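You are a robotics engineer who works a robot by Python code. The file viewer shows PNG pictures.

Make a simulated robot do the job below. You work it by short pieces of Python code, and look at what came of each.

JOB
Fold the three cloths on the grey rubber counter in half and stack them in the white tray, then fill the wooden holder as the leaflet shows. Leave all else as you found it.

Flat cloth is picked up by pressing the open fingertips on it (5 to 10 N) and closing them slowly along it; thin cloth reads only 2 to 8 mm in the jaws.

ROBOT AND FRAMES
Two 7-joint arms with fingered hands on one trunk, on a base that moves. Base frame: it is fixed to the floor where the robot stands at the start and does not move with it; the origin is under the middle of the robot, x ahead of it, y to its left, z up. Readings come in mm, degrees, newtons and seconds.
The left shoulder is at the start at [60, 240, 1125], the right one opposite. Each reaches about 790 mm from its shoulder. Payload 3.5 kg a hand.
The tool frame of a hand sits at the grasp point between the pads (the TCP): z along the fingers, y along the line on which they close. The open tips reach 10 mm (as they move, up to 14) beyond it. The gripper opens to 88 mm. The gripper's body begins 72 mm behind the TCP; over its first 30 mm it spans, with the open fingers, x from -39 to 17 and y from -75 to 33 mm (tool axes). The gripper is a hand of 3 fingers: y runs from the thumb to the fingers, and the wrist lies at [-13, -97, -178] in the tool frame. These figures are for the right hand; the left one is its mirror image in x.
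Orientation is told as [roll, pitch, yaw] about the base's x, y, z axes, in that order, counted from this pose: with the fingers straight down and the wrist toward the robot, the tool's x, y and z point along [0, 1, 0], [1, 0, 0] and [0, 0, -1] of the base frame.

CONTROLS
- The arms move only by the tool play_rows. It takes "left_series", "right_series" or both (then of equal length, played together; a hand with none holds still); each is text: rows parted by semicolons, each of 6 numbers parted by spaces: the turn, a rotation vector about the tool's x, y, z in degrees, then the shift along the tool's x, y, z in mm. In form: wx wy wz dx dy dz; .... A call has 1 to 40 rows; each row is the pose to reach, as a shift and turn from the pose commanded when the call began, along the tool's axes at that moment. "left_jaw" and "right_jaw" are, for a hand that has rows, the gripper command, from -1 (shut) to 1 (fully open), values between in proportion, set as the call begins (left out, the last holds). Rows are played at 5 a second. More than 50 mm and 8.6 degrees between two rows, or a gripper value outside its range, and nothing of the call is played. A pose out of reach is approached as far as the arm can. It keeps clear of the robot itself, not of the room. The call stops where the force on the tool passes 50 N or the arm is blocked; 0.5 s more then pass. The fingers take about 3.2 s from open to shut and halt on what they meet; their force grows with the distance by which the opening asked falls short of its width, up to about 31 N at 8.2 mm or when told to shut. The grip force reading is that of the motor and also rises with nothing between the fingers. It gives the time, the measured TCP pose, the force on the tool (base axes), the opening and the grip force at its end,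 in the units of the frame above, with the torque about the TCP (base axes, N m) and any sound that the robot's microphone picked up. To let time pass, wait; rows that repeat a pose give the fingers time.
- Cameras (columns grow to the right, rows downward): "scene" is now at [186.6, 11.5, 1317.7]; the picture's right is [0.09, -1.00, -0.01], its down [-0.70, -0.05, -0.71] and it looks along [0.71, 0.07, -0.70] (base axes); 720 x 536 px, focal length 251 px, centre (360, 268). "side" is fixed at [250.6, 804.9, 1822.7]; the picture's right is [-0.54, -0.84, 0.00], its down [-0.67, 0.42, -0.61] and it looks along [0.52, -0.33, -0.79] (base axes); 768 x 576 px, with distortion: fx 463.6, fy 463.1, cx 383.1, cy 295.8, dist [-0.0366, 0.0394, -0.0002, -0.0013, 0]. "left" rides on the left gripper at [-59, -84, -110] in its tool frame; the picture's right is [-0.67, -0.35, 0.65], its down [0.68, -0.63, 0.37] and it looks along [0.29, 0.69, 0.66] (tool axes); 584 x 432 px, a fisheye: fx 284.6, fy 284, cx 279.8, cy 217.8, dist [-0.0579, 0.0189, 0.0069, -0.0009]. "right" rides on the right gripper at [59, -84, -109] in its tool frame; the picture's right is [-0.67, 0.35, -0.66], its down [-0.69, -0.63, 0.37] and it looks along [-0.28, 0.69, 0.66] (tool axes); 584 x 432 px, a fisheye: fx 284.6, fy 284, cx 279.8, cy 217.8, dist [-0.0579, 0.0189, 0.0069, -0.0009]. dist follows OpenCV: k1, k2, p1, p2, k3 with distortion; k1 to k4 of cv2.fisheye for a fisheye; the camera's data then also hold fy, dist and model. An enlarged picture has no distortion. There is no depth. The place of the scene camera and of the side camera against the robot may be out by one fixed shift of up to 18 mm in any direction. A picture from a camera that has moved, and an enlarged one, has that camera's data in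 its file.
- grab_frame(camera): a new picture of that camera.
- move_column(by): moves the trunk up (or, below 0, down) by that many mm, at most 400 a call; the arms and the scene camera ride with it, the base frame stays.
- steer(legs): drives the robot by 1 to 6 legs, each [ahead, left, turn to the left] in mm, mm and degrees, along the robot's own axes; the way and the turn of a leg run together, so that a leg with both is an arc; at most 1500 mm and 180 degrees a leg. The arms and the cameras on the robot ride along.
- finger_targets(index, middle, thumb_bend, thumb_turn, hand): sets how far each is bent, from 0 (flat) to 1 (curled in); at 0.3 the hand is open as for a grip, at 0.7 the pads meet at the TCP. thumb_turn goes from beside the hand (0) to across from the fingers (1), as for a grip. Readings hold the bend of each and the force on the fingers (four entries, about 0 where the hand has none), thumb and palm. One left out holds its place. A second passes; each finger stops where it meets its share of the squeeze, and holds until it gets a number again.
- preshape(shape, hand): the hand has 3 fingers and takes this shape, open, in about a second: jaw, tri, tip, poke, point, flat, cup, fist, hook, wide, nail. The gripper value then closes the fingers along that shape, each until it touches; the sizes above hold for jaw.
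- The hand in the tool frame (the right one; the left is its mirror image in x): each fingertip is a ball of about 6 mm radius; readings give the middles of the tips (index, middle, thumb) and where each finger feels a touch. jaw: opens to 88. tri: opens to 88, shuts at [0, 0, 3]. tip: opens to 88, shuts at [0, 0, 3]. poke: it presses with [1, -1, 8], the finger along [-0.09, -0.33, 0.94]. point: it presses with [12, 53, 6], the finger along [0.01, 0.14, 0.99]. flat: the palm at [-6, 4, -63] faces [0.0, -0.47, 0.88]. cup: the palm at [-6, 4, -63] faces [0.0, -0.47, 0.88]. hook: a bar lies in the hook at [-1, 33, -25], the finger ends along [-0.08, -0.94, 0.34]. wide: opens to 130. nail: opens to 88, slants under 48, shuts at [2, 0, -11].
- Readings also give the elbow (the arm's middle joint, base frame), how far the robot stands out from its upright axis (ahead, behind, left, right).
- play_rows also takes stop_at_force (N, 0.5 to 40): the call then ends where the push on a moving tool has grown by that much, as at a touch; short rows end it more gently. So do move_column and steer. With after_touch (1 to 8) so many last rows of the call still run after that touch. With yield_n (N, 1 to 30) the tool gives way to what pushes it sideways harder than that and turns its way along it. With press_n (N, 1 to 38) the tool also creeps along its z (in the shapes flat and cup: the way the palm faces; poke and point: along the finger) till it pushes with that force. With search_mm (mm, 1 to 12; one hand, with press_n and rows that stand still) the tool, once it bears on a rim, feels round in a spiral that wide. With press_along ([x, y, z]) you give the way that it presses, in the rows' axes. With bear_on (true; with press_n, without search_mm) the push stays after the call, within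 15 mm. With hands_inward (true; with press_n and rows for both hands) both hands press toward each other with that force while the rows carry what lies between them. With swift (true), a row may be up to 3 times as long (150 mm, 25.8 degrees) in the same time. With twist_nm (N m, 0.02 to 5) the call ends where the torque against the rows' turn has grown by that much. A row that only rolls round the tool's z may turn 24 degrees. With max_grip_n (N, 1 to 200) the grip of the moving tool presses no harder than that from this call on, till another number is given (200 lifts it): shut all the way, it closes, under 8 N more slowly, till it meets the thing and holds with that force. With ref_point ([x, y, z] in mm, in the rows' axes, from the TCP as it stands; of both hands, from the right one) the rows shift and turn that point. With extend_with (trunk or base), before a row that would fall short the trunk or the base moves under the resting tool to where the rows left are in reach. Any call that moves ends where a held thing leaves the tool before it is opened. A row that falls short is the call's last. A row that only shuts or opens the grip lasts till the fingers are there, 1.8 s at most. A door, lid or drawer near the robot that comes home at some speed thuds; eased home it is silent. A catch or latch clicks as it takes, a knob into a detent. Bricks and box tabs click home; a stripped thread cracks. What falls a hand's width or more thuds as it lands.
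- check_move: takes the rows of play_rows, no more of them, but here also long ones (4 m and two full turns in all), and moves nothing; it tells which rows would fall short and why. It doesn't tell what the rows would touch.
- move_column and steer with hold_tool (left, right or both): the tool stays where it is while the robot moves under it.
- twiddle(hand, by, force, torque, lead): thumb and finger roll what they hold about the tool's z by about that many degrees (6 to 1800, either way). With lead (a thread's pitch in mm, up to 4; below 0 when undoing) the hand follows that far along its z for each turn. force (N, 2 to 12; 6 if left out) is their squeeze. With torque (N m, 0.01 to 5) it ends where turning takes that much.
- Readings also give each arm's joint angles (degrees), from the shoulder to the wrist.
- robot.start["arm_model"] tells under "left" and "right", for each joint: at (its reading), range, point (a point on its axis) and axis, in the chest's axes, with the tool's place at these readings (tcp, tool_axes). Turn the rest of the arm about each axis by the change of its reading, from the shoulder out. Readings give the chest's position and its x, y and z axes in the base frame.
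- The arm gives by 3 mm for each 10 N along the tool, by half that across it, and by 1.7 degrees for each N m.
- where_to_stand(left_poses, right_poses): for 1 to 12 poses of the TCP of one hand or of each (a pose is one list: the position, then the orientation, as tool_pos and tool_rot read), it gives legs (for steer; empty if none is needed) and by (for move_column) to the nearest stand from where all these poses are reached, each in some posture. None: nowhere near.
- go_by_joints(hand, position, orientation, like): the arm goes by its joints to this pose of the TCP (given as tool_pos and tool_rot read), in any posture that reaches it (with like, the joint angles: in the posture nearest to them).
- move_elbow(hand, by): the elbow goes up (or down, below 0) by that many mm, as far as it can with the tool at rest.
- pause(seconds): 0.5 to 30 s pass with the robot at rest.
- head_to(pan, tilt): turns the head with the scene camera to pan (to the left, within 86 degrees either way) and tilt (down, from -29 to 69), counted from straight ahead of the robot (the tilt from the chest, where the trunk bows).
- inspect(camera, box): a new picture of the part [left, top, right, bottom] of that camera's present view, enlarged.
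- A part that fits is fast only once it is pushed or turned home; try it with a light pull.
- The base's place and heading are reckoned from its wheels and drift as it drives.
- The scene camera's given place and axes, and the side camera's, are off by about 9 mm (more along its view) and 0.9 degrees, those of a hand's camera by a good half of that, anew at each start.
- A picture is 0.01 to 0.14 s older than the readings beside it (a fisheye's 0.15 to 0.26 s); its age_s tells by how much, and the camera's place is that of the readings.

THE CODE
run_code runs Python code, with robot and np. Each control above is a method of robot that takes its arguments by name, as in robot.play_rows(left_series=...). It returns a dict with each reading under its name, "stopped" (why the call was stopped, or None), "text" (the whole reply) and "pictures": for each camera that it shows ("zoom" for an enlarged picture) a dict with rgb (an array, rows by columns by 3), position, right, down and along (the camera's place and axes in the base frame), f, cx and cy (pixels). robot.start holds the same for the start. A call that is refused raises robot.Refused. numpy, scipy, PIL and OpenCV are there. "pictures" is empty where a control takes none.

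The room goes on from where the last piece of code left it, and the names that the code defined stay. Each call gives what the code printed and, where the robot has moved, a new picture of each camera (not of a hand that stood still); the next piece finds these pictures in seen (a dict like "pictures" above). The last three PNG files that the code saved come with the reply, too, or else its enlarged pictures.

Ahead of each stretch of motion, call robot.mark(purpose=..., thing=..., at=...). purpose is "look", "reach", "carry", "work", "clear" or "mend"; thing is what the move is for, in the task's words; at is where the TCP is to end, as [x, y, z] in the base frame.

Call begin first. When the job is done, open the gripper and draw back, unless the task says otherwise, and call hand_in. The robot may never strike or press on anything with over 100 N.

Request:
begin()

```text
The code runs in /workdir/runs/start0.
time: 0.0
left_tool_pos: [415.3, 344.9, 1012.4]
left_tool_rot: [-0.1, 0.0, -0.1]
left_wrist_force: [0.0, 0.0, 0.0]
left_ft_torque: [0.0, 0.0, 0.0]
left_width: 87.5
left_grip_force: 0.1
left_shape: jaw
left_bend: [0.3, 0.3, 0.3, 0.97]
left_finger forces: [0.0, 0.0, 0.0, 0.0, 0.0, 0.1]
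left_fingertips: [[-4.7, 48.5, 1.0], [8.8, 50.3, 2.8], [0.3, -49.7, 0.7]]
left_joint angles: [7.3, 92.0, 16.4, 132.8, 99.6, -87.1, 73.4]
left_elbow: [100.0, 540.0, 1142.0]
right_tool_pos: [404.4, -22.3, 1046.9]
right_tool_rot: [0.0, 0.0, 0.1]
right_wrist_force: [0.0, 0.0, 0.0]
right_ft_torque: [0.0, 0.0, 0.0]
right_width: 87.5
right_grip_force: 0.1
right_shape: jaw
right_bend: [0.3, 0.3, 0.3, 0.97]
right_finger forces: [0.1, 0.1, 0.1, 0.0, 0.0, 0.1]
right_fingertips: [[4.8, 49.3, 2.1], [-9.5, 49.6, 3.3], [-0.2, -49.2, 1.0]]
right_joint angles: [120.7, 48.6, -83.0, 128.6, -136.0, 103.3, -104.2]
right_elbow: [336.0, -316.0, 1286.0]
trunk travel left (down, up): [-209.0, 246.0]
robot x, y, heading: [2.2, -0.9, 0.1]
stands out: [480.0, 230.0, 610.0, 380.0]
chest position: [21.3, 1.4, 1130.8]
chest axes: [[0.9867, -0.0002, -0.1624], [0.0, 1.0, -0.0012], [0.1624, 0.0012, 0.9867]]
head pan, tilt: [5.0, 35.1]
at 0 s; pictures: scene, right, left, side
```

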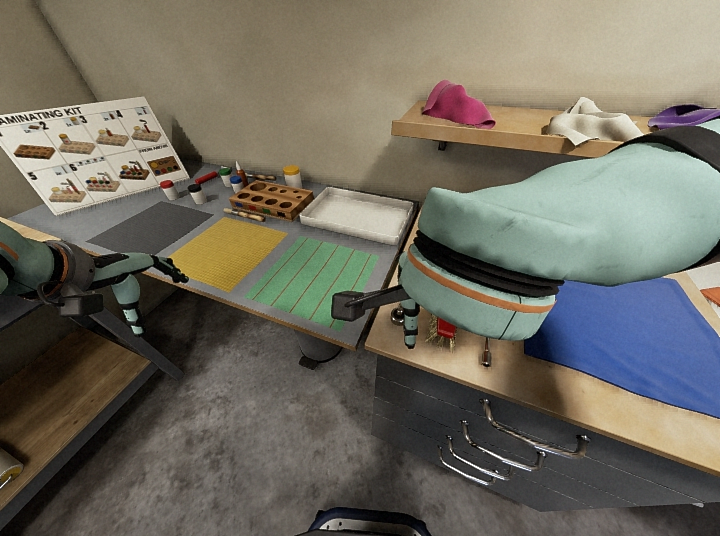

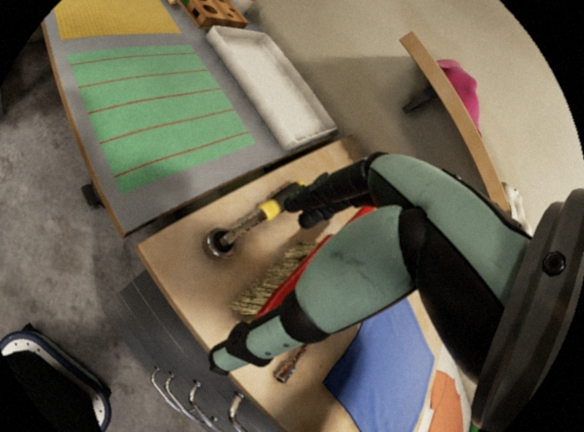

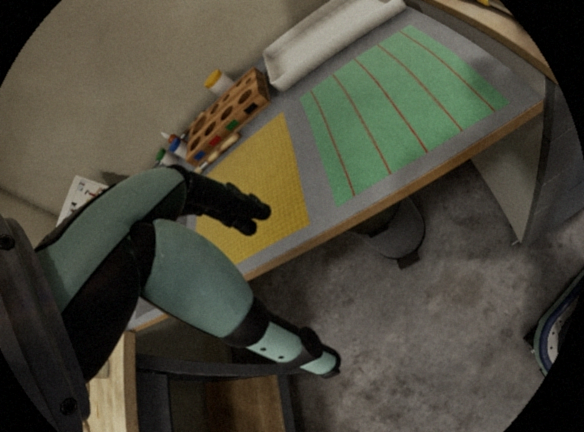

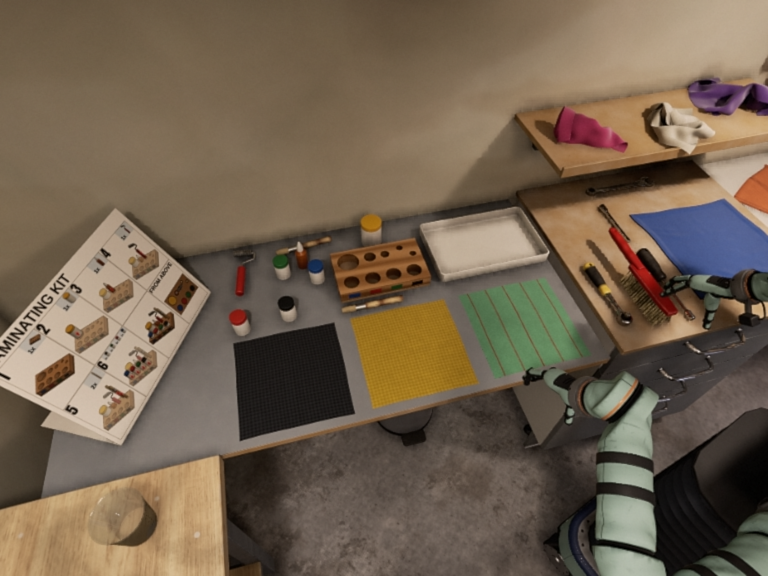

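```python
print(robot.start.keys())
from PIL import Image
import cv2, json
for k,v in robot.start['pictures'].items():
    print(k,{a:(b if a!='rgb' else b.shape) for a,b in v.items()})
print(robot.start['arm_model'])
r=robot.inspect(camera='scene',box=[0,85,200,225])
r=robot.inspect(camera='side',box=[0,200,230,450])
r=robot.inspect(camera='side',box=[215,200,445,350])
```

```text
dict_keys(['stopped', 'text', 'time', 'left_tool_pos', 'left_tool_rot', 'left_wrist_force', 'left_ft_torque', 'left_width', 'left_grip_force', 'left_shape', 'left_bend', 'left_finger forces', 'left_fingertips', 'left_joint angles', 'left_elbow', 'right_tool_pos', 'right_tool_rot', 'right_wrist_force', 'right_ft_torque', 'right_width', 'right_grip_force', 'right_shape', 'right_bend', 'right_finger forces', 'right_fingertips', 'right_joint angles', 'right_elbow', 'trunk travel left (down, up)', 'robot x, y, heading', 'stands out', 'chest position', 'chest axes', 'head pan, tilt', 'pictures', 'arm_model'])
scene {'position': array([ 186.6,   11.5, 1317.7]), 'right': array([ 0.0858, -0.9962, -0.0129]), 'down': array([-0.6981, -0.0509, -0.7142]), 'along': array([ 0.7109,  0.0703, -0.6998]), 'f': 250.7, 'cx': 360.0, 'cy': 268.0, 'age_s': 0.027, 'rgb': (536, 720, 3)}
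right {'position': array([ 320.3,   35.8, 1155.4]), 'right': array([ 0.3485, -0.6701,  0.6553]), 'down': array([-0.629 , -0.6856, -0.3665]), 'along': array([ 0.6949, -0.2845, -0.6605]), 'f': 284.6, 'cx': 279.8, 'cy': 217.8, 'fy': 284.0, 'dist': array([-0.0579,  0.0189,  0.0069, -0.0009]), 'model': 'fisheye', 'age_s': 0.248, 'rgb': (432, 584, 3)}
left {'position': array([ 331.5,  286.8, 1122.5]), 'right': array([-0.3499, -0.6706, -0.6541]), 'down': array([-0.6278,  0.6861, -0.3676]), 'along': array([ 0.6953,  0.282 , -0.6611]), 'f': 284.6, 'cx': 279.8, 'cy': 217.8, 'fy': 284.0, 'dist': array([-0.0579,  0.0189,  0.0069, -0.0009]), 'model': 'fisheye', 'age_s': 0.217, 'rgb': (432, 584, 3)}
side {'position': array([ 250.6,  804.9, 1822.7]), 'right': array([-0.5356, -0.8445,  0.    ]), 'down': array([-0.6676,  0.4235, -0.6123]), 'along': array([ 0.5171, -0.328 , -0.7906]), 'f': 463.6, 'cx': 383.1, 'cy': 295.8, 'fy': 463.1, 'dist': array([-0.0366,  0.0394, -0.0002, -0.0013,  0.    ]), 'model': 'radial', 'age_s': 0.051, 'rgb': (576, 768, 3)}
{'left': {'at': [7.32, 92.02, 16.39, 132.78, 99.57, -87.13, 73.39], 'range': [[-66.0, 170.0], [-23.0, 147.0], [-147.0, 147.0], [2.0, 144.0], [-164.0, 164.0], [-164.0, 164.0], [-172.0, 172.0]], 'point': [[36.8, 171.6, 1.0], [39.3, 238.9, 1.3], [42.3, 329.2, 4.8], [75.7, 538.4, 24.4], [153.8, 493.5, 57.5], [280.1, 355.1, 109.3], [320.0, 355.1, 71.4]], 'axis': [[0.001, -0.955, -0.2967], [0.9915, -0.0376, 0.1243], [-0.033, -0.9987, -0.0386], [0.4002, 0.0222, -0.9161], [-0.6497, 0.7119, -0.2666], [-0.9344, -0.2465, -0.257], [-0.7249, 0.0006, 0.6889]], 'slides': [False, False, False, False, False, False, False], 'tcp': [404.9, 342.4, -50.2], 'tool_axes': [[0.001, 1.0, 0.0002], [0.9864, -0.001, 0.1644], [0.1644, 0.0, -0.9864]]}, 'right': {'at': [120.67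, 48.55, -82.98, 128.57, -136.03, 103.3, -104.24], 'range': [[-66.0, 170.0], [-23.0, 147.0], [-147.0, 147.0], [2.0, 144.0], [-164.0, 164.0], [-164.0, 164.0], [-172.0, 172.0]], 'point': [[36.9, -174.4, 0.6], [53.9, -232.9, 29.3], [120.2, -266.3, 81.0], [285.7, -317.6, 204.4], [294.6, -222.6, 194.0], [263.7, -38.3, 140.5], [303.6, -38.1, 102.7]], 'axis': [[-0.0006, -0.9557, 0.2943], [0.5124, -0.2531, -0.8206], [0.733, -0.3691, 0.5714], [-0.5632, 0.1419, 0.8141], [-0.1586, 0.9482, -0.2751], [-0.2159, 0.215, -0.9524], [0.725, 0.0034, -0.6887]], 'slides': [False, False, False, False, False, False, False], 'tcp': [388.5, -24.9, -18.9], 'tool_axes': [[-0.0021, 1.0, 0.0027], [0.9864, 0.0017, 0.1646], [0.1645, 0.003, -0.9864]]}}
at 0 s; pictures: 002_zoom.png, 003_zoom.png, 004_zoom.png
```

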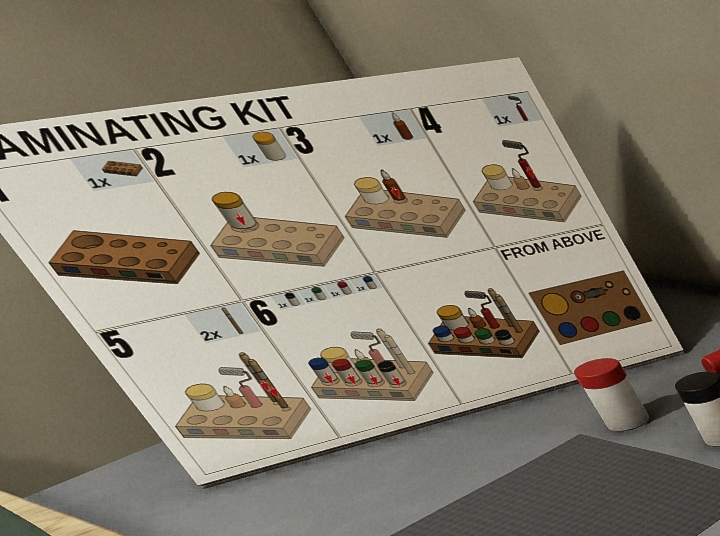

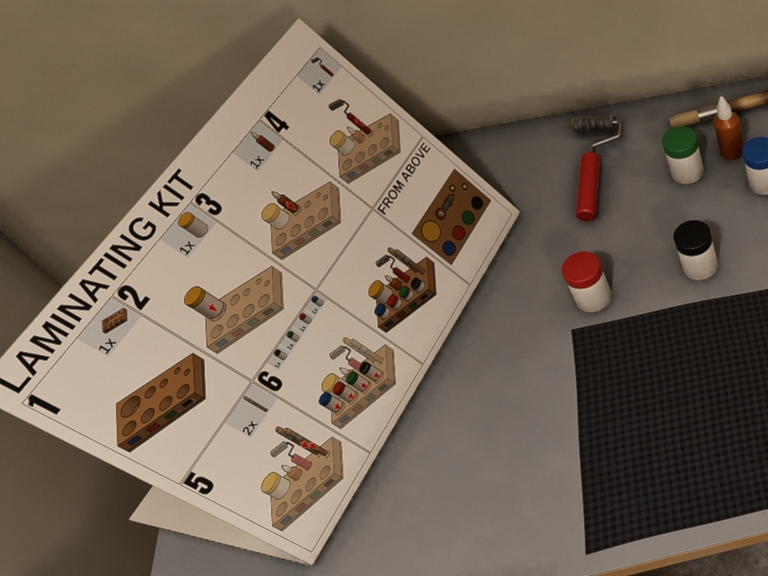

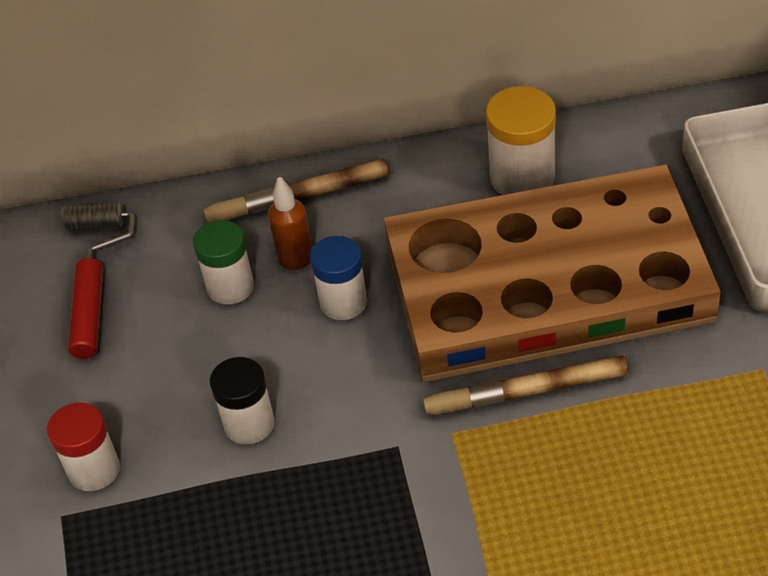

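```python
r=robot.inspect(camera='scene',box=[110,130,195,193])
r=robot.inspect(camera='scene',box=[35,155,125,215])
r=robot.inspect(camera='scene',box=[85,100,170,163])
```

```text
at 0 s; pictures: 005_zoom.png, 006_zoom.png, 007_zoom.png
```

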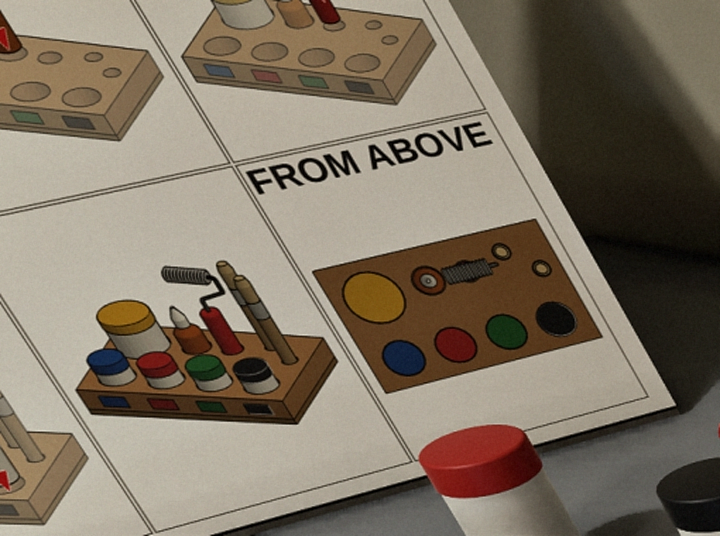

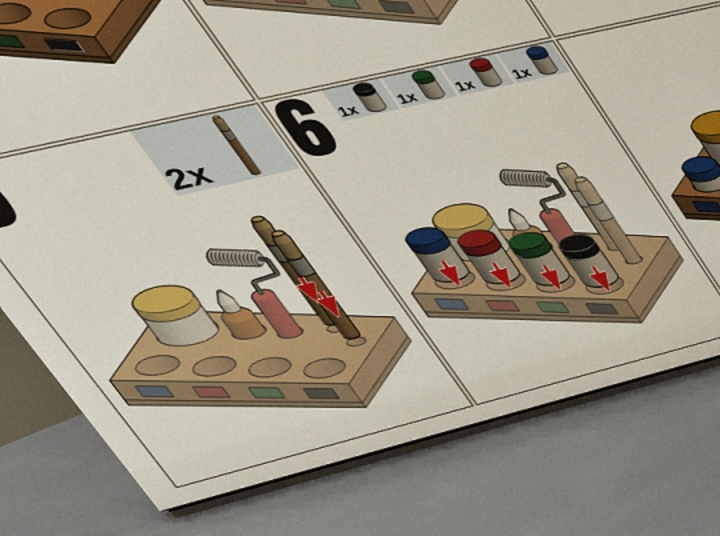

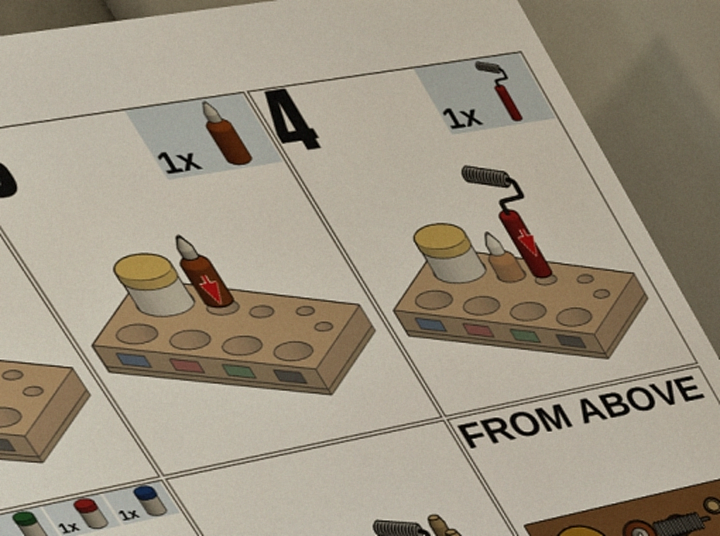

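```python
r=robot.inspect(camera='side',box=[125,255,215,345])
r=robot.inspect(camera='side',box=[70,335,180,440])
r=robot.inspect(camera='side',box=[400,180,620,400])
```

```text
at 0 s; pictures: 008_zoom.png, 009_zoom.png, 010_zoom.png
```

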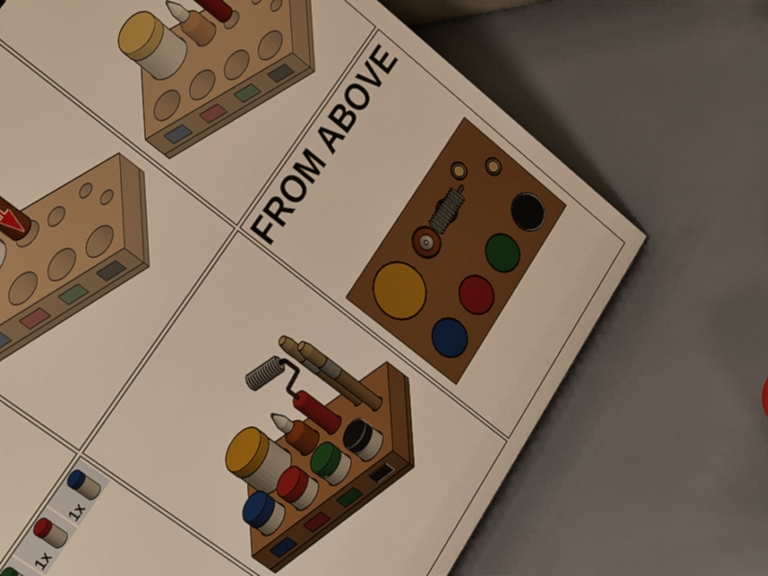

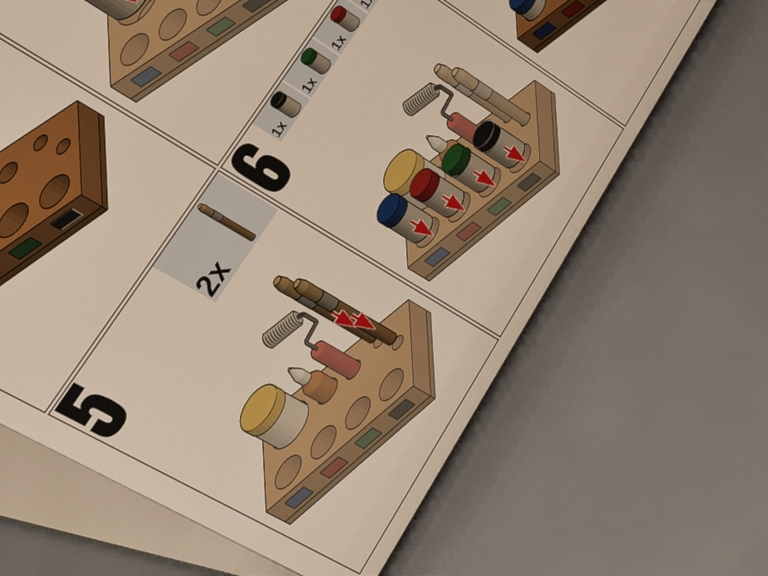

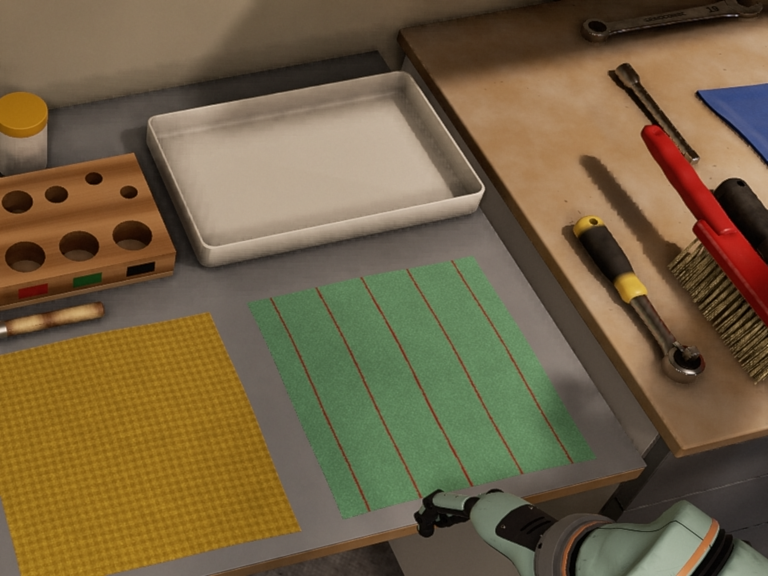

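```python
from scipy.spatial.transform import Rotation as Rot
from scipy.optimize import least_squares
import copy
np.set_printoptions(precision=1,suppress=True,linewidth=160)
def camR(c): return np.stack([c['right'],c['down'],c['along']],1)
def KD(c):
    return np.array([[c['f'],0,c['cx']],[0,c.get('fy',c['f']),c['cy']],[0,0,1.]]),np.array(c['dist'],float) if c.get('dist') is not None else None
def ray(c,uv):
    K,D=KD(c); p=np.array(uv,float).reshape(1,1,2)
    if c.get('model')=='fisheye': q=cv2.fisheye.undistortPoints(p,K,D)[0,0]
    elif D is not None: q=cv2.undistortPoints(p,K,D)[0,0]
    else: q=np.array([(uv[0]-K[0,2])/K[0,0],(uv[1]-K[1,2])/K[1,1]])
    d=camR(c)@np.array([q[0],q[1],1.]); return d/np.linalg.norm(d)
def proj(c,P):
    P=np.atleast_2d(np.array(P,float)); X=(P-c['position'])@camR(c); K,D=KD(c)
    if c.get('model')=='fisheye':
        r=np.hypot(X[:,0],X[:,1]); th=np.arctan2(r,X[:,2]); td=th*(1+D[0]*th**2+D[1]*th**4+D[2]*th**6+D[3]*th**8)
        q=X[:,:2]*(td/np.maximum(r,1e-9))[:,None]
    else:
        q=X[:,:2]/X[:,2:]
        if D is not None:
            r2=(q**2).sum(1); f=1+D[0]*r2+D[1]*r2**2+D[4]*r2**3
            x,y=q.T; q=np.stack([x*f+2*D[2]*x*y+D[3]*(r2+2*x*x),y*f+D[2]*(r2+2*y*y)+2*D[3]*x*y],1)
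    o=q*[K[0,0],K[1,1]]+[K[0,2],K[1,2]]
    return o if len(o)>1 else o[0]
def onz(c,uv,z):
    d=ray(c,uv); return c['position']+d*(z-c['position'][2])/d[2]
def tri(obs):
    A=np.zeros((3,3));b=np.zeros(3)
    for c,uv in obs:
        d=ray(c,uv);M=np.eye(3)-np.outer(d,d);A+=M;b+=M@c['position']
    P=np.linalg.solve(A,b)
    return P,[round(float(np.linalg.norm(np.cross(P-c['position'],ray(c,uv)))),1) for c,uv in obs]
S0=robot.start['pictures']
Z={}
def zoom(name,cam,box,save=False):
    r=robot.inspect(camera=cam,box=box); Z[name]=r['pictures']['zoom']; return Z[name]
a=zoom('sc1','scene',[235,170,425,340]); b=zoom('sc2','scene',[75,150,295,310]); c=zoom('sd1','side',[220,280,500,450])
print({k:v for k,v in a.items() if k!='rgb'})
print({k:v for k,v in c.items() if k!='rgb'})
```

```text
{'position': array([ 186.6,   11.5, 1317.7]), 'right': array([ 0.1, -1. , -0. ]), 'down': array([-0.7, -0.1, -0.7]), 'along': array([ 0.7,  0.1, -0.7]), 'f': 790.5, 'cx': 454.6, 'cy': 309.0, 'age_s': 0.027}
{'position': array([ 250.6,  804.9, 1822.7]), 'right': array([-0.5, -0.8,  0. ]), 'down': array([-0.7,  0.4, -0.6]), 'along': array([ 0.5, -0.3, -0.8]), 'f': 1264.0, 'cx': 446.9, 'cy': 97.7, 'age_s': 0.051}
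at 0 s; pictures: 011_zoom.png, 012_zoom.png, 013_zoom.png
```

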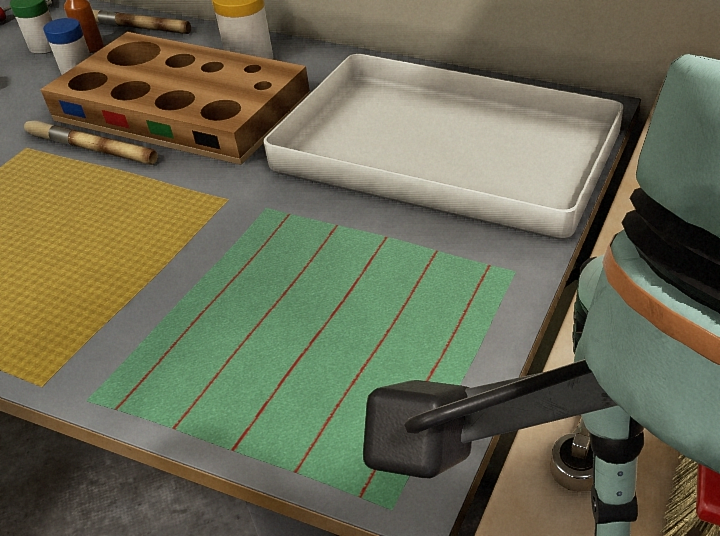

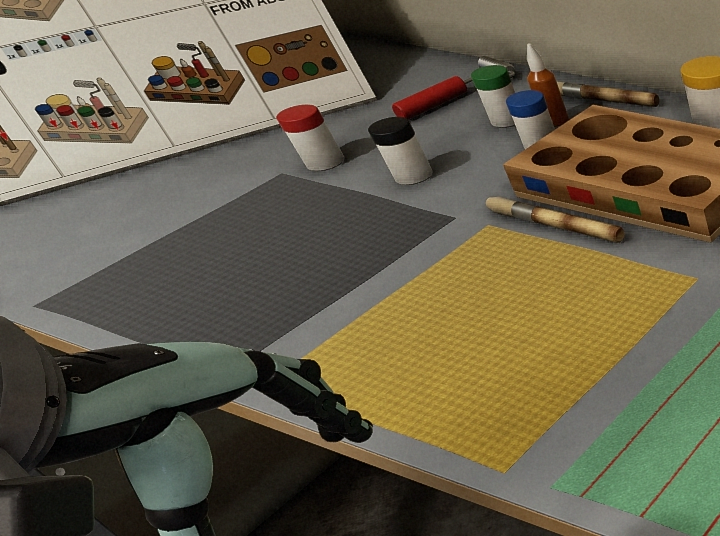

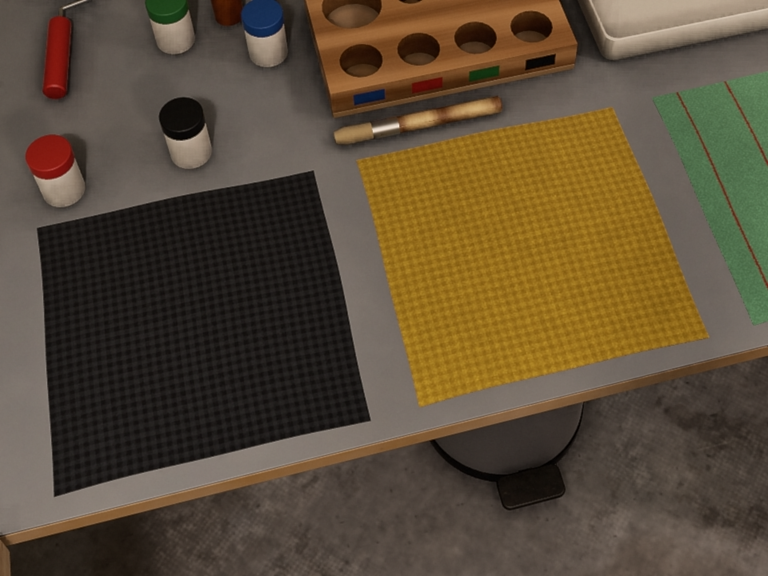

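```python
zoom('sd2','side',[400,180,620,400])
zoom('L1','left',[190,0,560,270]); zoom('R1','right',[20,0,360,250])
pts={
'g_fl':[('sc1',(265,208)),('sd1',(654,99))],
'g_nl':[('sc1',(89,402)),('sd1',(753,323))],
'y_fr':[('sc1',(228,199)),('sd1',(612,108))],
'y_nr':[('sc1',(41,387)),('sd1',(709,337))],
'y_fl':[('sc2',(489,226)),('sd1',(358,160))],
'b_fr':[('sc2',(456,218)),('sd1',(314,171))],
'b_fl':[('sc2',(282,174)),('sd1',(37,228))],
'b_nl':[('sc2',(33,306)),('sd1',(54,495))],
'g_fr':[('sc1',(516,272)),('sd2',(475,255))],
'g_nr':[('sc1',(391,510)),('sd2',(597,457))],
}
for k,v in pts.items(): print(k,*tri([(Z[n],uv) for n,uv in v]))
```

```text
g_fl [765.4 244.9 869.8] [1.5, 1.5]
g_nl [534.4 318.6 862.5] [2.7, 2.7]
y_fr [778.7 284.6 868.5] [1.6, 1.6]
y_nr [543.6 359.3 864.9] [2.5, 2.5]
y_fl [852.7 519.4 869.1] [4.0, 4.0]
b_fr [863.3 559.4 869.7] [3.8, 3.8]
b_fl [936.9 795.6 871.4] [6.0, 6.0]
b_nl [702.7 872.4 869.3] [6.9, 6.9]
g_fr [690.9   7.8 870.6] [1.2, 1.2]
g_nr [457.6  81.9 865.7] [0.6, 0.6]
at 0 s; pictures: 014_zoom.png, 015_zoom.png, 016_zoom.png
```

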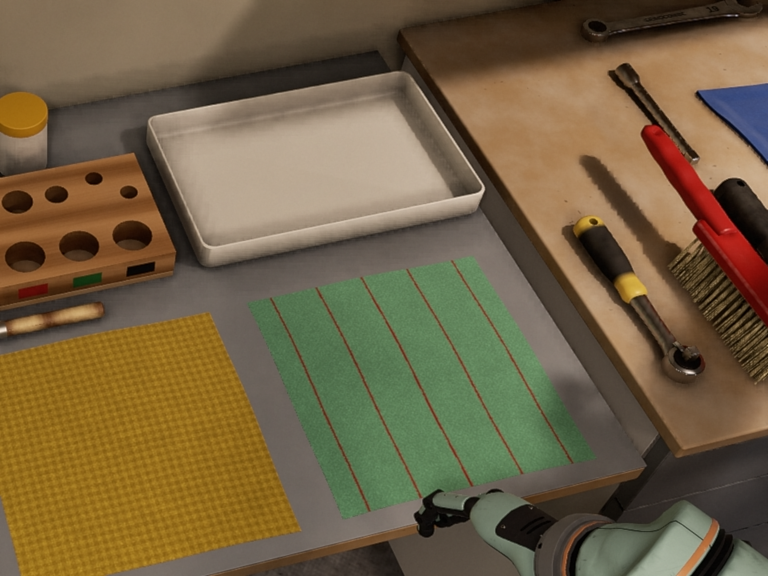

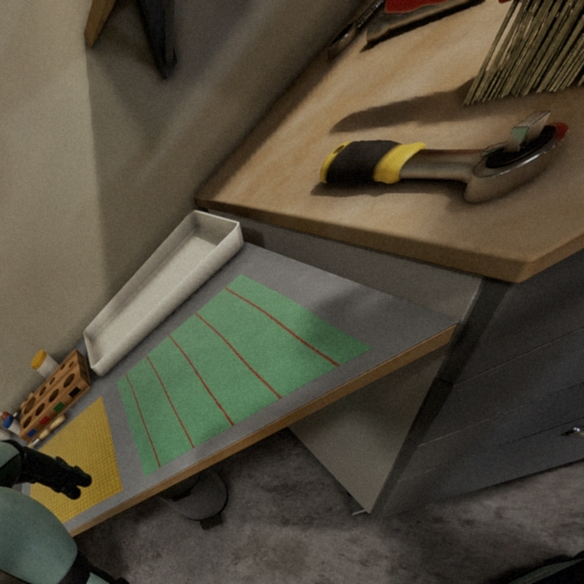

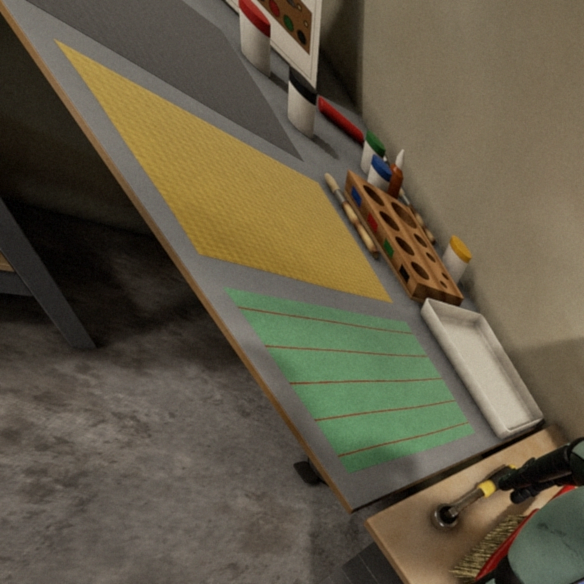

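```python
pts['g_fl']+= [('L1',(117,379)),('R1',(407,323))]
pts['g_nl']+= [('L1',(145,475)),('R1',(226,289))]
pts['y_fr']+= [('L1',(102,397)),('R1',(392,302))]
pts['y_nr']+= [('L1',(122,490)),('R1',(200,253))]
pts['y_fl']+= [('R1',(319,182))]
pts['b_fr']+= [('R1',(304,162))]
pts['g_fr']+= [('L1',(242,275)),('R1',(474,433))]
pts['g_nr']+= [('L1',(369,349)),('R1',(349,471))]
pts['y_nl']=[('sd1',(420,406)),('R1',(54,39))]
pts['b_nr']=[('sd1',(371,421))]
for k,v in pts.items():
    if len(v)>1: print(k,*tri([(Z[n],uv) for n,uv in v]))
def corr(c,p):
    d=dict(c); R=Rot.from_rotvec(np.radians(p[3:6])).as_matrix(); Rc=camR(c)
    Rn=Rc@R; d['right'],d['down'],d['along']=Rn.T; d['position']=c['position']+Rc@p[:3]; return d
camof=lambda n:{'sc':0,'sd':1,'L1':2,'R1':3}[n[:2]]
keys=[k for k in pts if len(pts[k])>1]
P0=np.array([tri([(Z[n],uv) for n,uv in pts[k]])[0] for k in keys])
def res(x):
    cp=x[:24].reshape(4,6); z=x[24]; P=x[25:].reshape(-1,2); r=[]
    for i,k in enumerate(keys):
        for n,uv in pts[k]: r+=list((proj(corr(Z[n],cp[camof(n)]),[*P[i],z])-uv)/1.2)
    for i,(s,a) in enumerate([(9,.6),(9,.6),(3,.3),(3,.3)]): r+=list(cp[i,:3]/s)+list(cp[i,3:]/a)
    return r
sol=least_squares(res,np.r_[np.zeros(24),868,P0[:,:2].ravel()])
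CP=sol.x[:24].reshape(4,6); ZT=sol.x[24]
np.set_printoptions(precision=2)
print(CP,ZT,sol.cost)
PP=dict(zip(keys,sol.x[25:].reshape(-1,2)))
for k in PP: print(k,PP[k])
d=PP['b_fl']-PP['g_fr']; print(np.degrees(np.arctan2(d[0],d[1])));d=PP['b_nl']-PP['g_nr']; print(np.degrees(np.arctan2(d[0],d[1])))
```

```text
g_fl [764.8 244.9 875.6] [5.5, 2.0, 2.4, 4.4]
g_nl [536.3 320.9 869.6] [8.8, 1.4, 5.8, 4.3]
y_fr [777.2 287.1 872.7] [4.8, 1.3, 3.0, 4.9]
y_nr [545.6 361.1 871.6] [8.4, 1.5, 5.1, 4.9]
y_fl [852.3 518.7 873.8] [7.2, 1.4, 5.9]
b_fr [863.4 558.8 872.5] [5.9, 1.9, 4.0]
b_fl [936.9 795.6 871.4] [6.0, 6.0]
b_nl [702.7 872.4 869.3] [6.9, 6.9]
g_fr [692.4  13.6 872.6] [6.4, 4.8, 6.3, 5.4]
g_nr [462.4  88.3 869.2] [8.9, 6.3, 7.2, 7.7]
y_nl [621.8 595.3 872. ] [1.3, 1.3]
[[-10.39  -9.61   8.3   -0.17   0.51   0.53]
 [  1.57  -0.81  -1.98   0.09  -0.74  -0.08]
 [  0.18   1.08  -0.91  -0.14  -0.02  -0.25]
 [  0.8    1.07   0.88  -0.43  -0.09   0.04]] 864.7485378443985 17.244273704427858
g_fl [781.24 249.66]
g_nl [544.98 325.34]
y_fr [793.01 290.9 ]
y_nr [555.31 366.44]
y_fl [869.31 526.11]
b_fr [880.46 566.18]
b_fl [957.83 805.  ]
b_nl [719.01 881.33]
g_fr [705.46  13.05]
g_nr [469.07  90.52]
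y_nl [630.68 602.62]
17.675393683146982
17.539421111492114
at 0 s; pictures: none, as the robot has not moved
```

```python
TH=np.radians(-17.6)
U=np.array([np.cos(TH),np.sin(TH),0]);V=np.array([-np.sin(TH),np.cos(TH),0]);W=np.array([0,0,1.])
RC=np.stack([U,V,W],1)
toC=lambda p:np.array(p,float)@RC
toB=lambda p:np.array(p,float)@RC.T
def topmap(c,z,u0,u1,v0,v1,s=1.0,grid=50,name=None):
    us=np.arange(u1,u0,-1/s);vs=np.arange(v1,v0,-1/s)
    UU,VV=np.meshgrid(us,vs,indexing='ij'); P=toB(np.stack([UU,VV,np.full_like(UU,z)],-1).reshape(-1,3))
    q=proj(c,P).astype(np.float32)
    if c.get('model')!='fisheye': q[((P-c['position'])@c['along'])<=0]=-1
    q=q.reshape(*UU.shape,2)
    im=cv2.remap(np.ascontiguousarray(c['rgb']),q[...,0],q[...,1],cv2.INTER_CUBIC)
    if grid:
        o=im.copy()
        for u in range(int(np.ceil(u0/grid))*grid,int(u1)+1,grid):
            y=int(round((u1-u)*s)); cv2.line(o,(0,y),(im.shape[1],y),(0,255,255),1)
        for v in range(int(np.ceil(v0/grid))*grid,int(v1)+1,grid):
            x=int(round((v1-v)*s)); cv2.line(o,(x,0),(x,im.shape[0]),(0,255,255),1)
        im=cv2.addWeighted(im,.75,o,.25,0)
        for u in range(int(np.ceil(u0/grid))*grid,int(u1)+1,grid):
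            cv2.putText(im,str(u),(0,int((u1-u)*s)-2),0,.38,(0,255,255),1)
        for v in range(int(np.ceil(v0/grid))*grid,int(v1)+1,grid):
            cv2.putText(im,str(v),(int((v1-v)*s)+1,10),0,.33,(0,255,255),1)
    if name: Image.fromarray(im).save(name)
    return im
sd=corr(S0['side'],CP[1]); sc=corr(S0['scene'],CP[0])
topmap(sd,865,-200,1100,-100,1600,0.7,100,'m1.png')
zoom('sd3','side',[210,190,620,450])
topmap(corr(Z['sd3'],CP[1]),865,350,1050,100,1150,1.2,50,'m2.png')
for k in PP: print(k,toC([*PP[k],0])[:2])
```

```text
g_fl [669.19 474.19]
g_nl [421.09 474.89]
y_fr [667.93 517.06]
y_nr [418.52 517.2 ]
y_fl [669.54 764.34]
b_fr [668.05 805.9 ]
b_fl [ 669.58 1056.94]
b_nl [ 418.86 1057.48]
g_fr [668.49 225.75]
g_nr [419.74 228.11]
y_nl [418.94 765.11]
at 0 s; pictures: m1.png, m2.png
```

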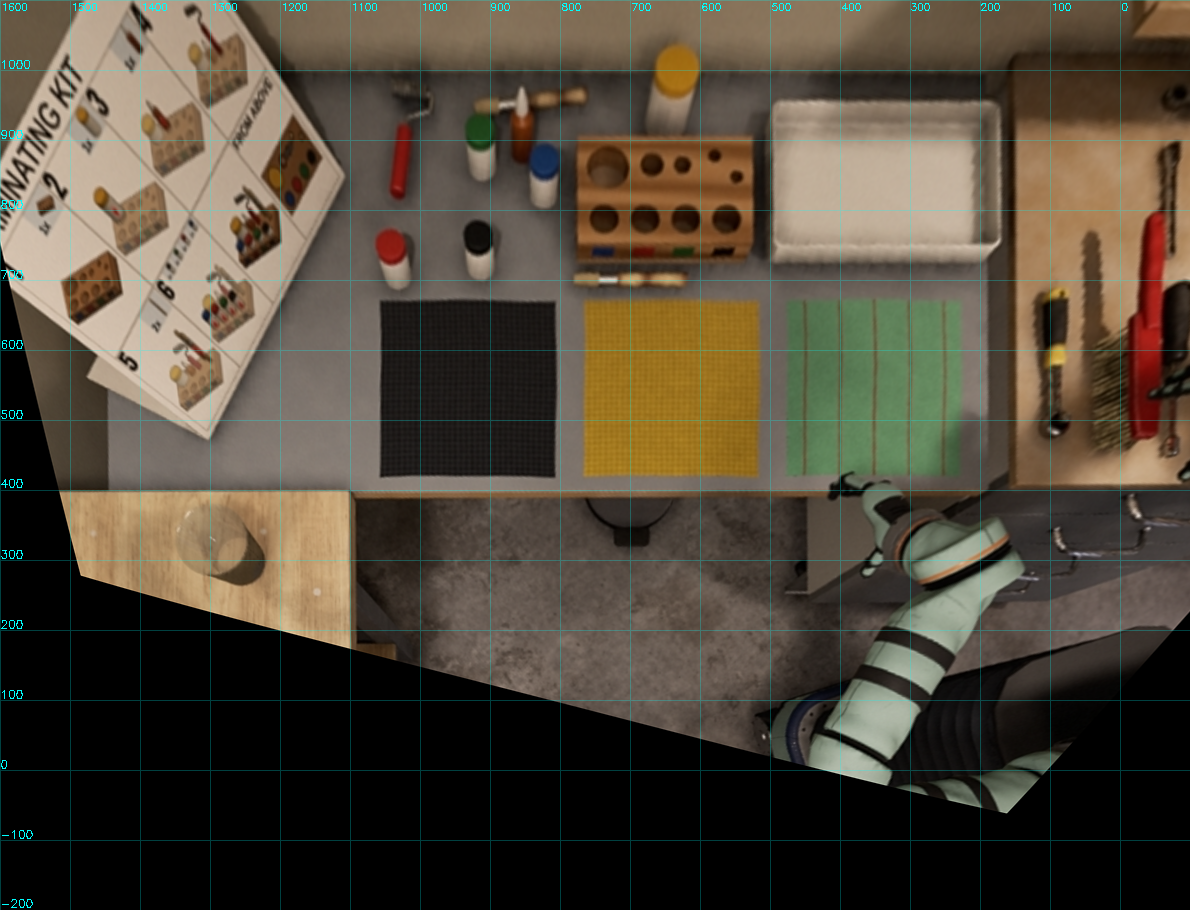

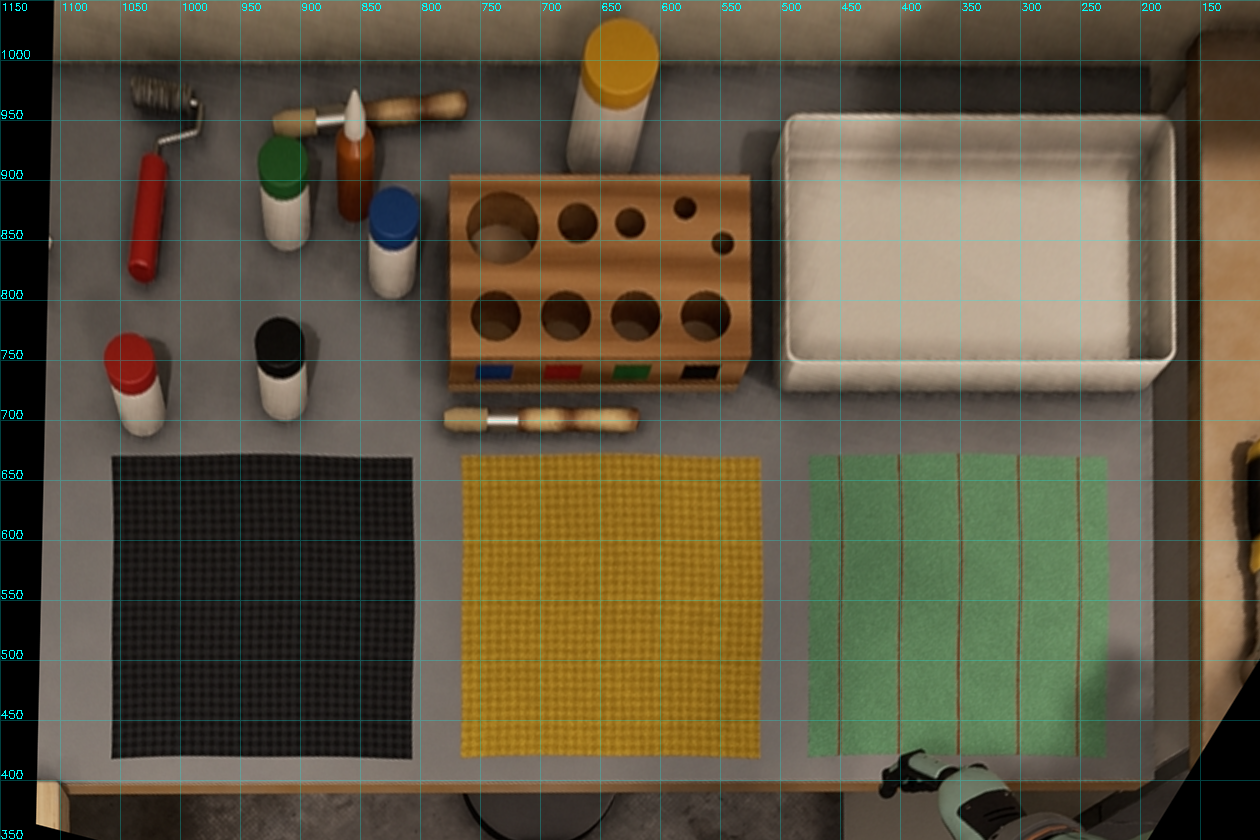

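```python
zoom('sd4','side',[460,300,768,576]); zoom('sc3','scene',[0,200,460,536]); zoom('sd5','side',[0,380,460,576])
```

```text
at 0 s; pictures: 018_zoom.png, 019_zoom.png, 020_zoom.png
```

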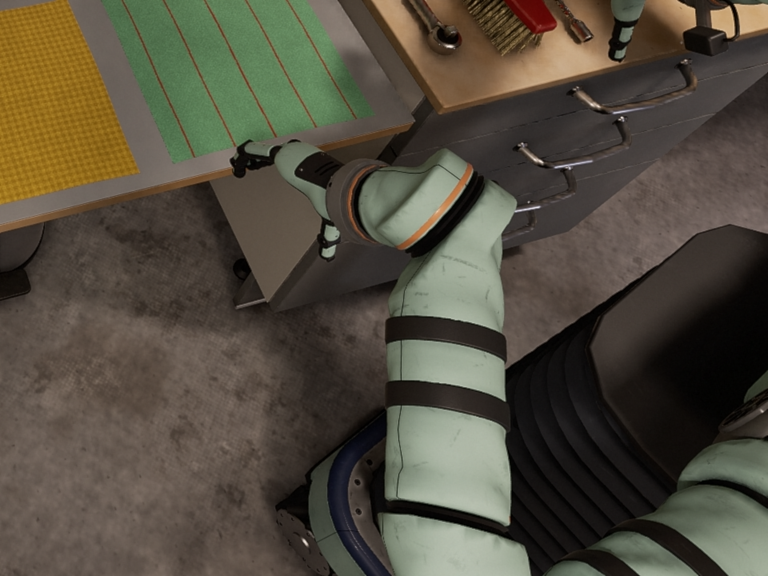

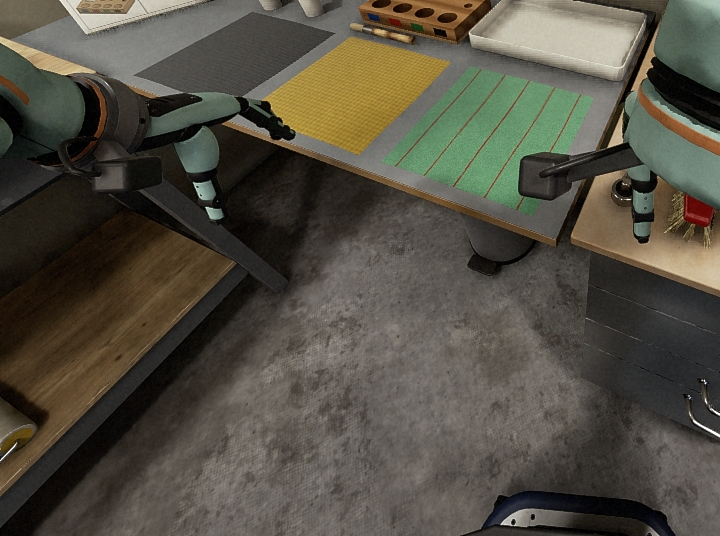

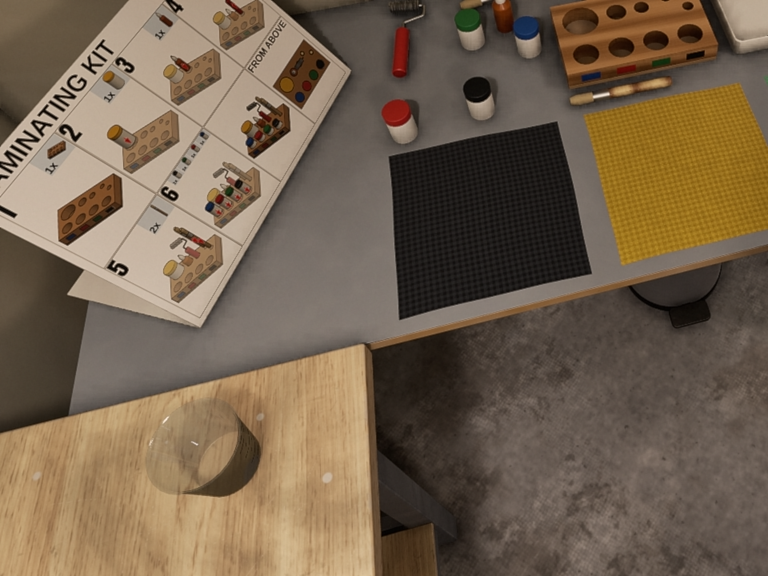

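```python
def cz(n): return corr(Z[n],CP[camof(n)])
def T(*obs):
    P,e=tri([(cz(n),uv) for n,uv in obs]); return toC(P).round(1),e
print('cab corner',T(('sd4',(441,110)),('sc3',(571,238)),('R1',(366,520)),('L1',(525,262))))
print('counter corner',T(('sd4',(413,121)),('sc3',(557,240)),('R1',(351,509))))
print('bin pedal',T(('sd5',(690,314)),('sc3',(484,265))))
print('bench corner',T(('sd5',(367,345)),('sc3',(78,70))))
print('bench leg foot',T(('sd5',(456,538)),('sc3',(287,284))), toC(onz(cz('sc3'),(287,284),0)))
print('lower shelf corner',T(('sd5',(433,524)),('sc3',(236,262))))
for z in (900,950,1000): print(z,toC(onz(cz('sd5'),(367,345),z)),toC(onz(cz('sc3'),(0,38),z)))
for z in (100,200,300): print('base front',z,onz(cz('sc3'),(580,492),z),onz(cz('sc3'),(495,497),z),onz(cz('sc3'),(668,515),z),'left',onz(cz('sd4'),(280,510),z),onz(cz('sd4'),(385,410),z))
for z in (700,800,900,1000): print('trunk',z,onz(cz('sd4'),(597,322),z),onz(cz('sd4'),(700,230),z))
zoom('sd6','side',[215,200,445,350]);
zoom('sc4','scene',[150,150,250,225]);zoom('sc5','scene',[215,155,320,233])
```

```text
cab corner (array([397.6, 165.1, 887.8]), [3.1, 0.5, 1.9, 3.6])
counter corner (array([402.3, 186.8, 858.4]), [1.2, 1.6, 2.5])
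bin pedal (array([629.1, 570.7,  24.3]), [0.1, 0.1])
bench corner (array([ 376.2, 1087.4,  903.6]), [2.9, 2.9])
bench leg foot (array([ 322.8, 1168.7,   -6.5]), [14.3, 14.3]) [ 336.33 1166.73    0.  ]
lower shelf corner (array([ 299.8, 1161.7,  238.3]), [1.2, 1.2])
900 [ 380.81 1088.54  900.  ] [ 380.53 1365.94  900.  ]
950 [ 359.93 1075.19  950.  ] [ 356.85 1212.66  950.  ]
1000 [ 339.04 1061.84 1000.  ] [ 333.16 1059.38 1000.  ]
base front 100 [235.25   4.75 100.  ] [213.39 193.77 100.  ] [ 213.02 -187.58  100.  ] left [213.19 206.55 100.  ] [230.22 -51.59 100.  ]
base front 200 [232.22   6.24 200.  ] [212.16 179.75 200.  ] [ 211.81 -170.31  200.  ] left [215.28 241.18 200.  ] [231.32  -1.99 200.  ]
base front 300 [229.19   7.73 300.  ] [210.92 165.73 300.  ] [ 210.6  -153.04  300.  ] left [217.37 275.81 300.  ] [232.43  47.61 300.  ]
trunk 700 [174.19 -37.08 700.  ] [ 178.3  -244.48  700.  ]
trunk 800 [180.87  37.69 800.  ] [ 184.61 -151.27  800.  ]
trunk 900 [187.54 112.46 900.  ] [190.92 -58.06 900.  ]
trunk 1000 [ 194.22  187.23 1000.  ] [ 197.23   35.15 1000.  ]
at 0 s; pictures: 021_zoom.png, 022_zoom.png, 023_zoom.png
```

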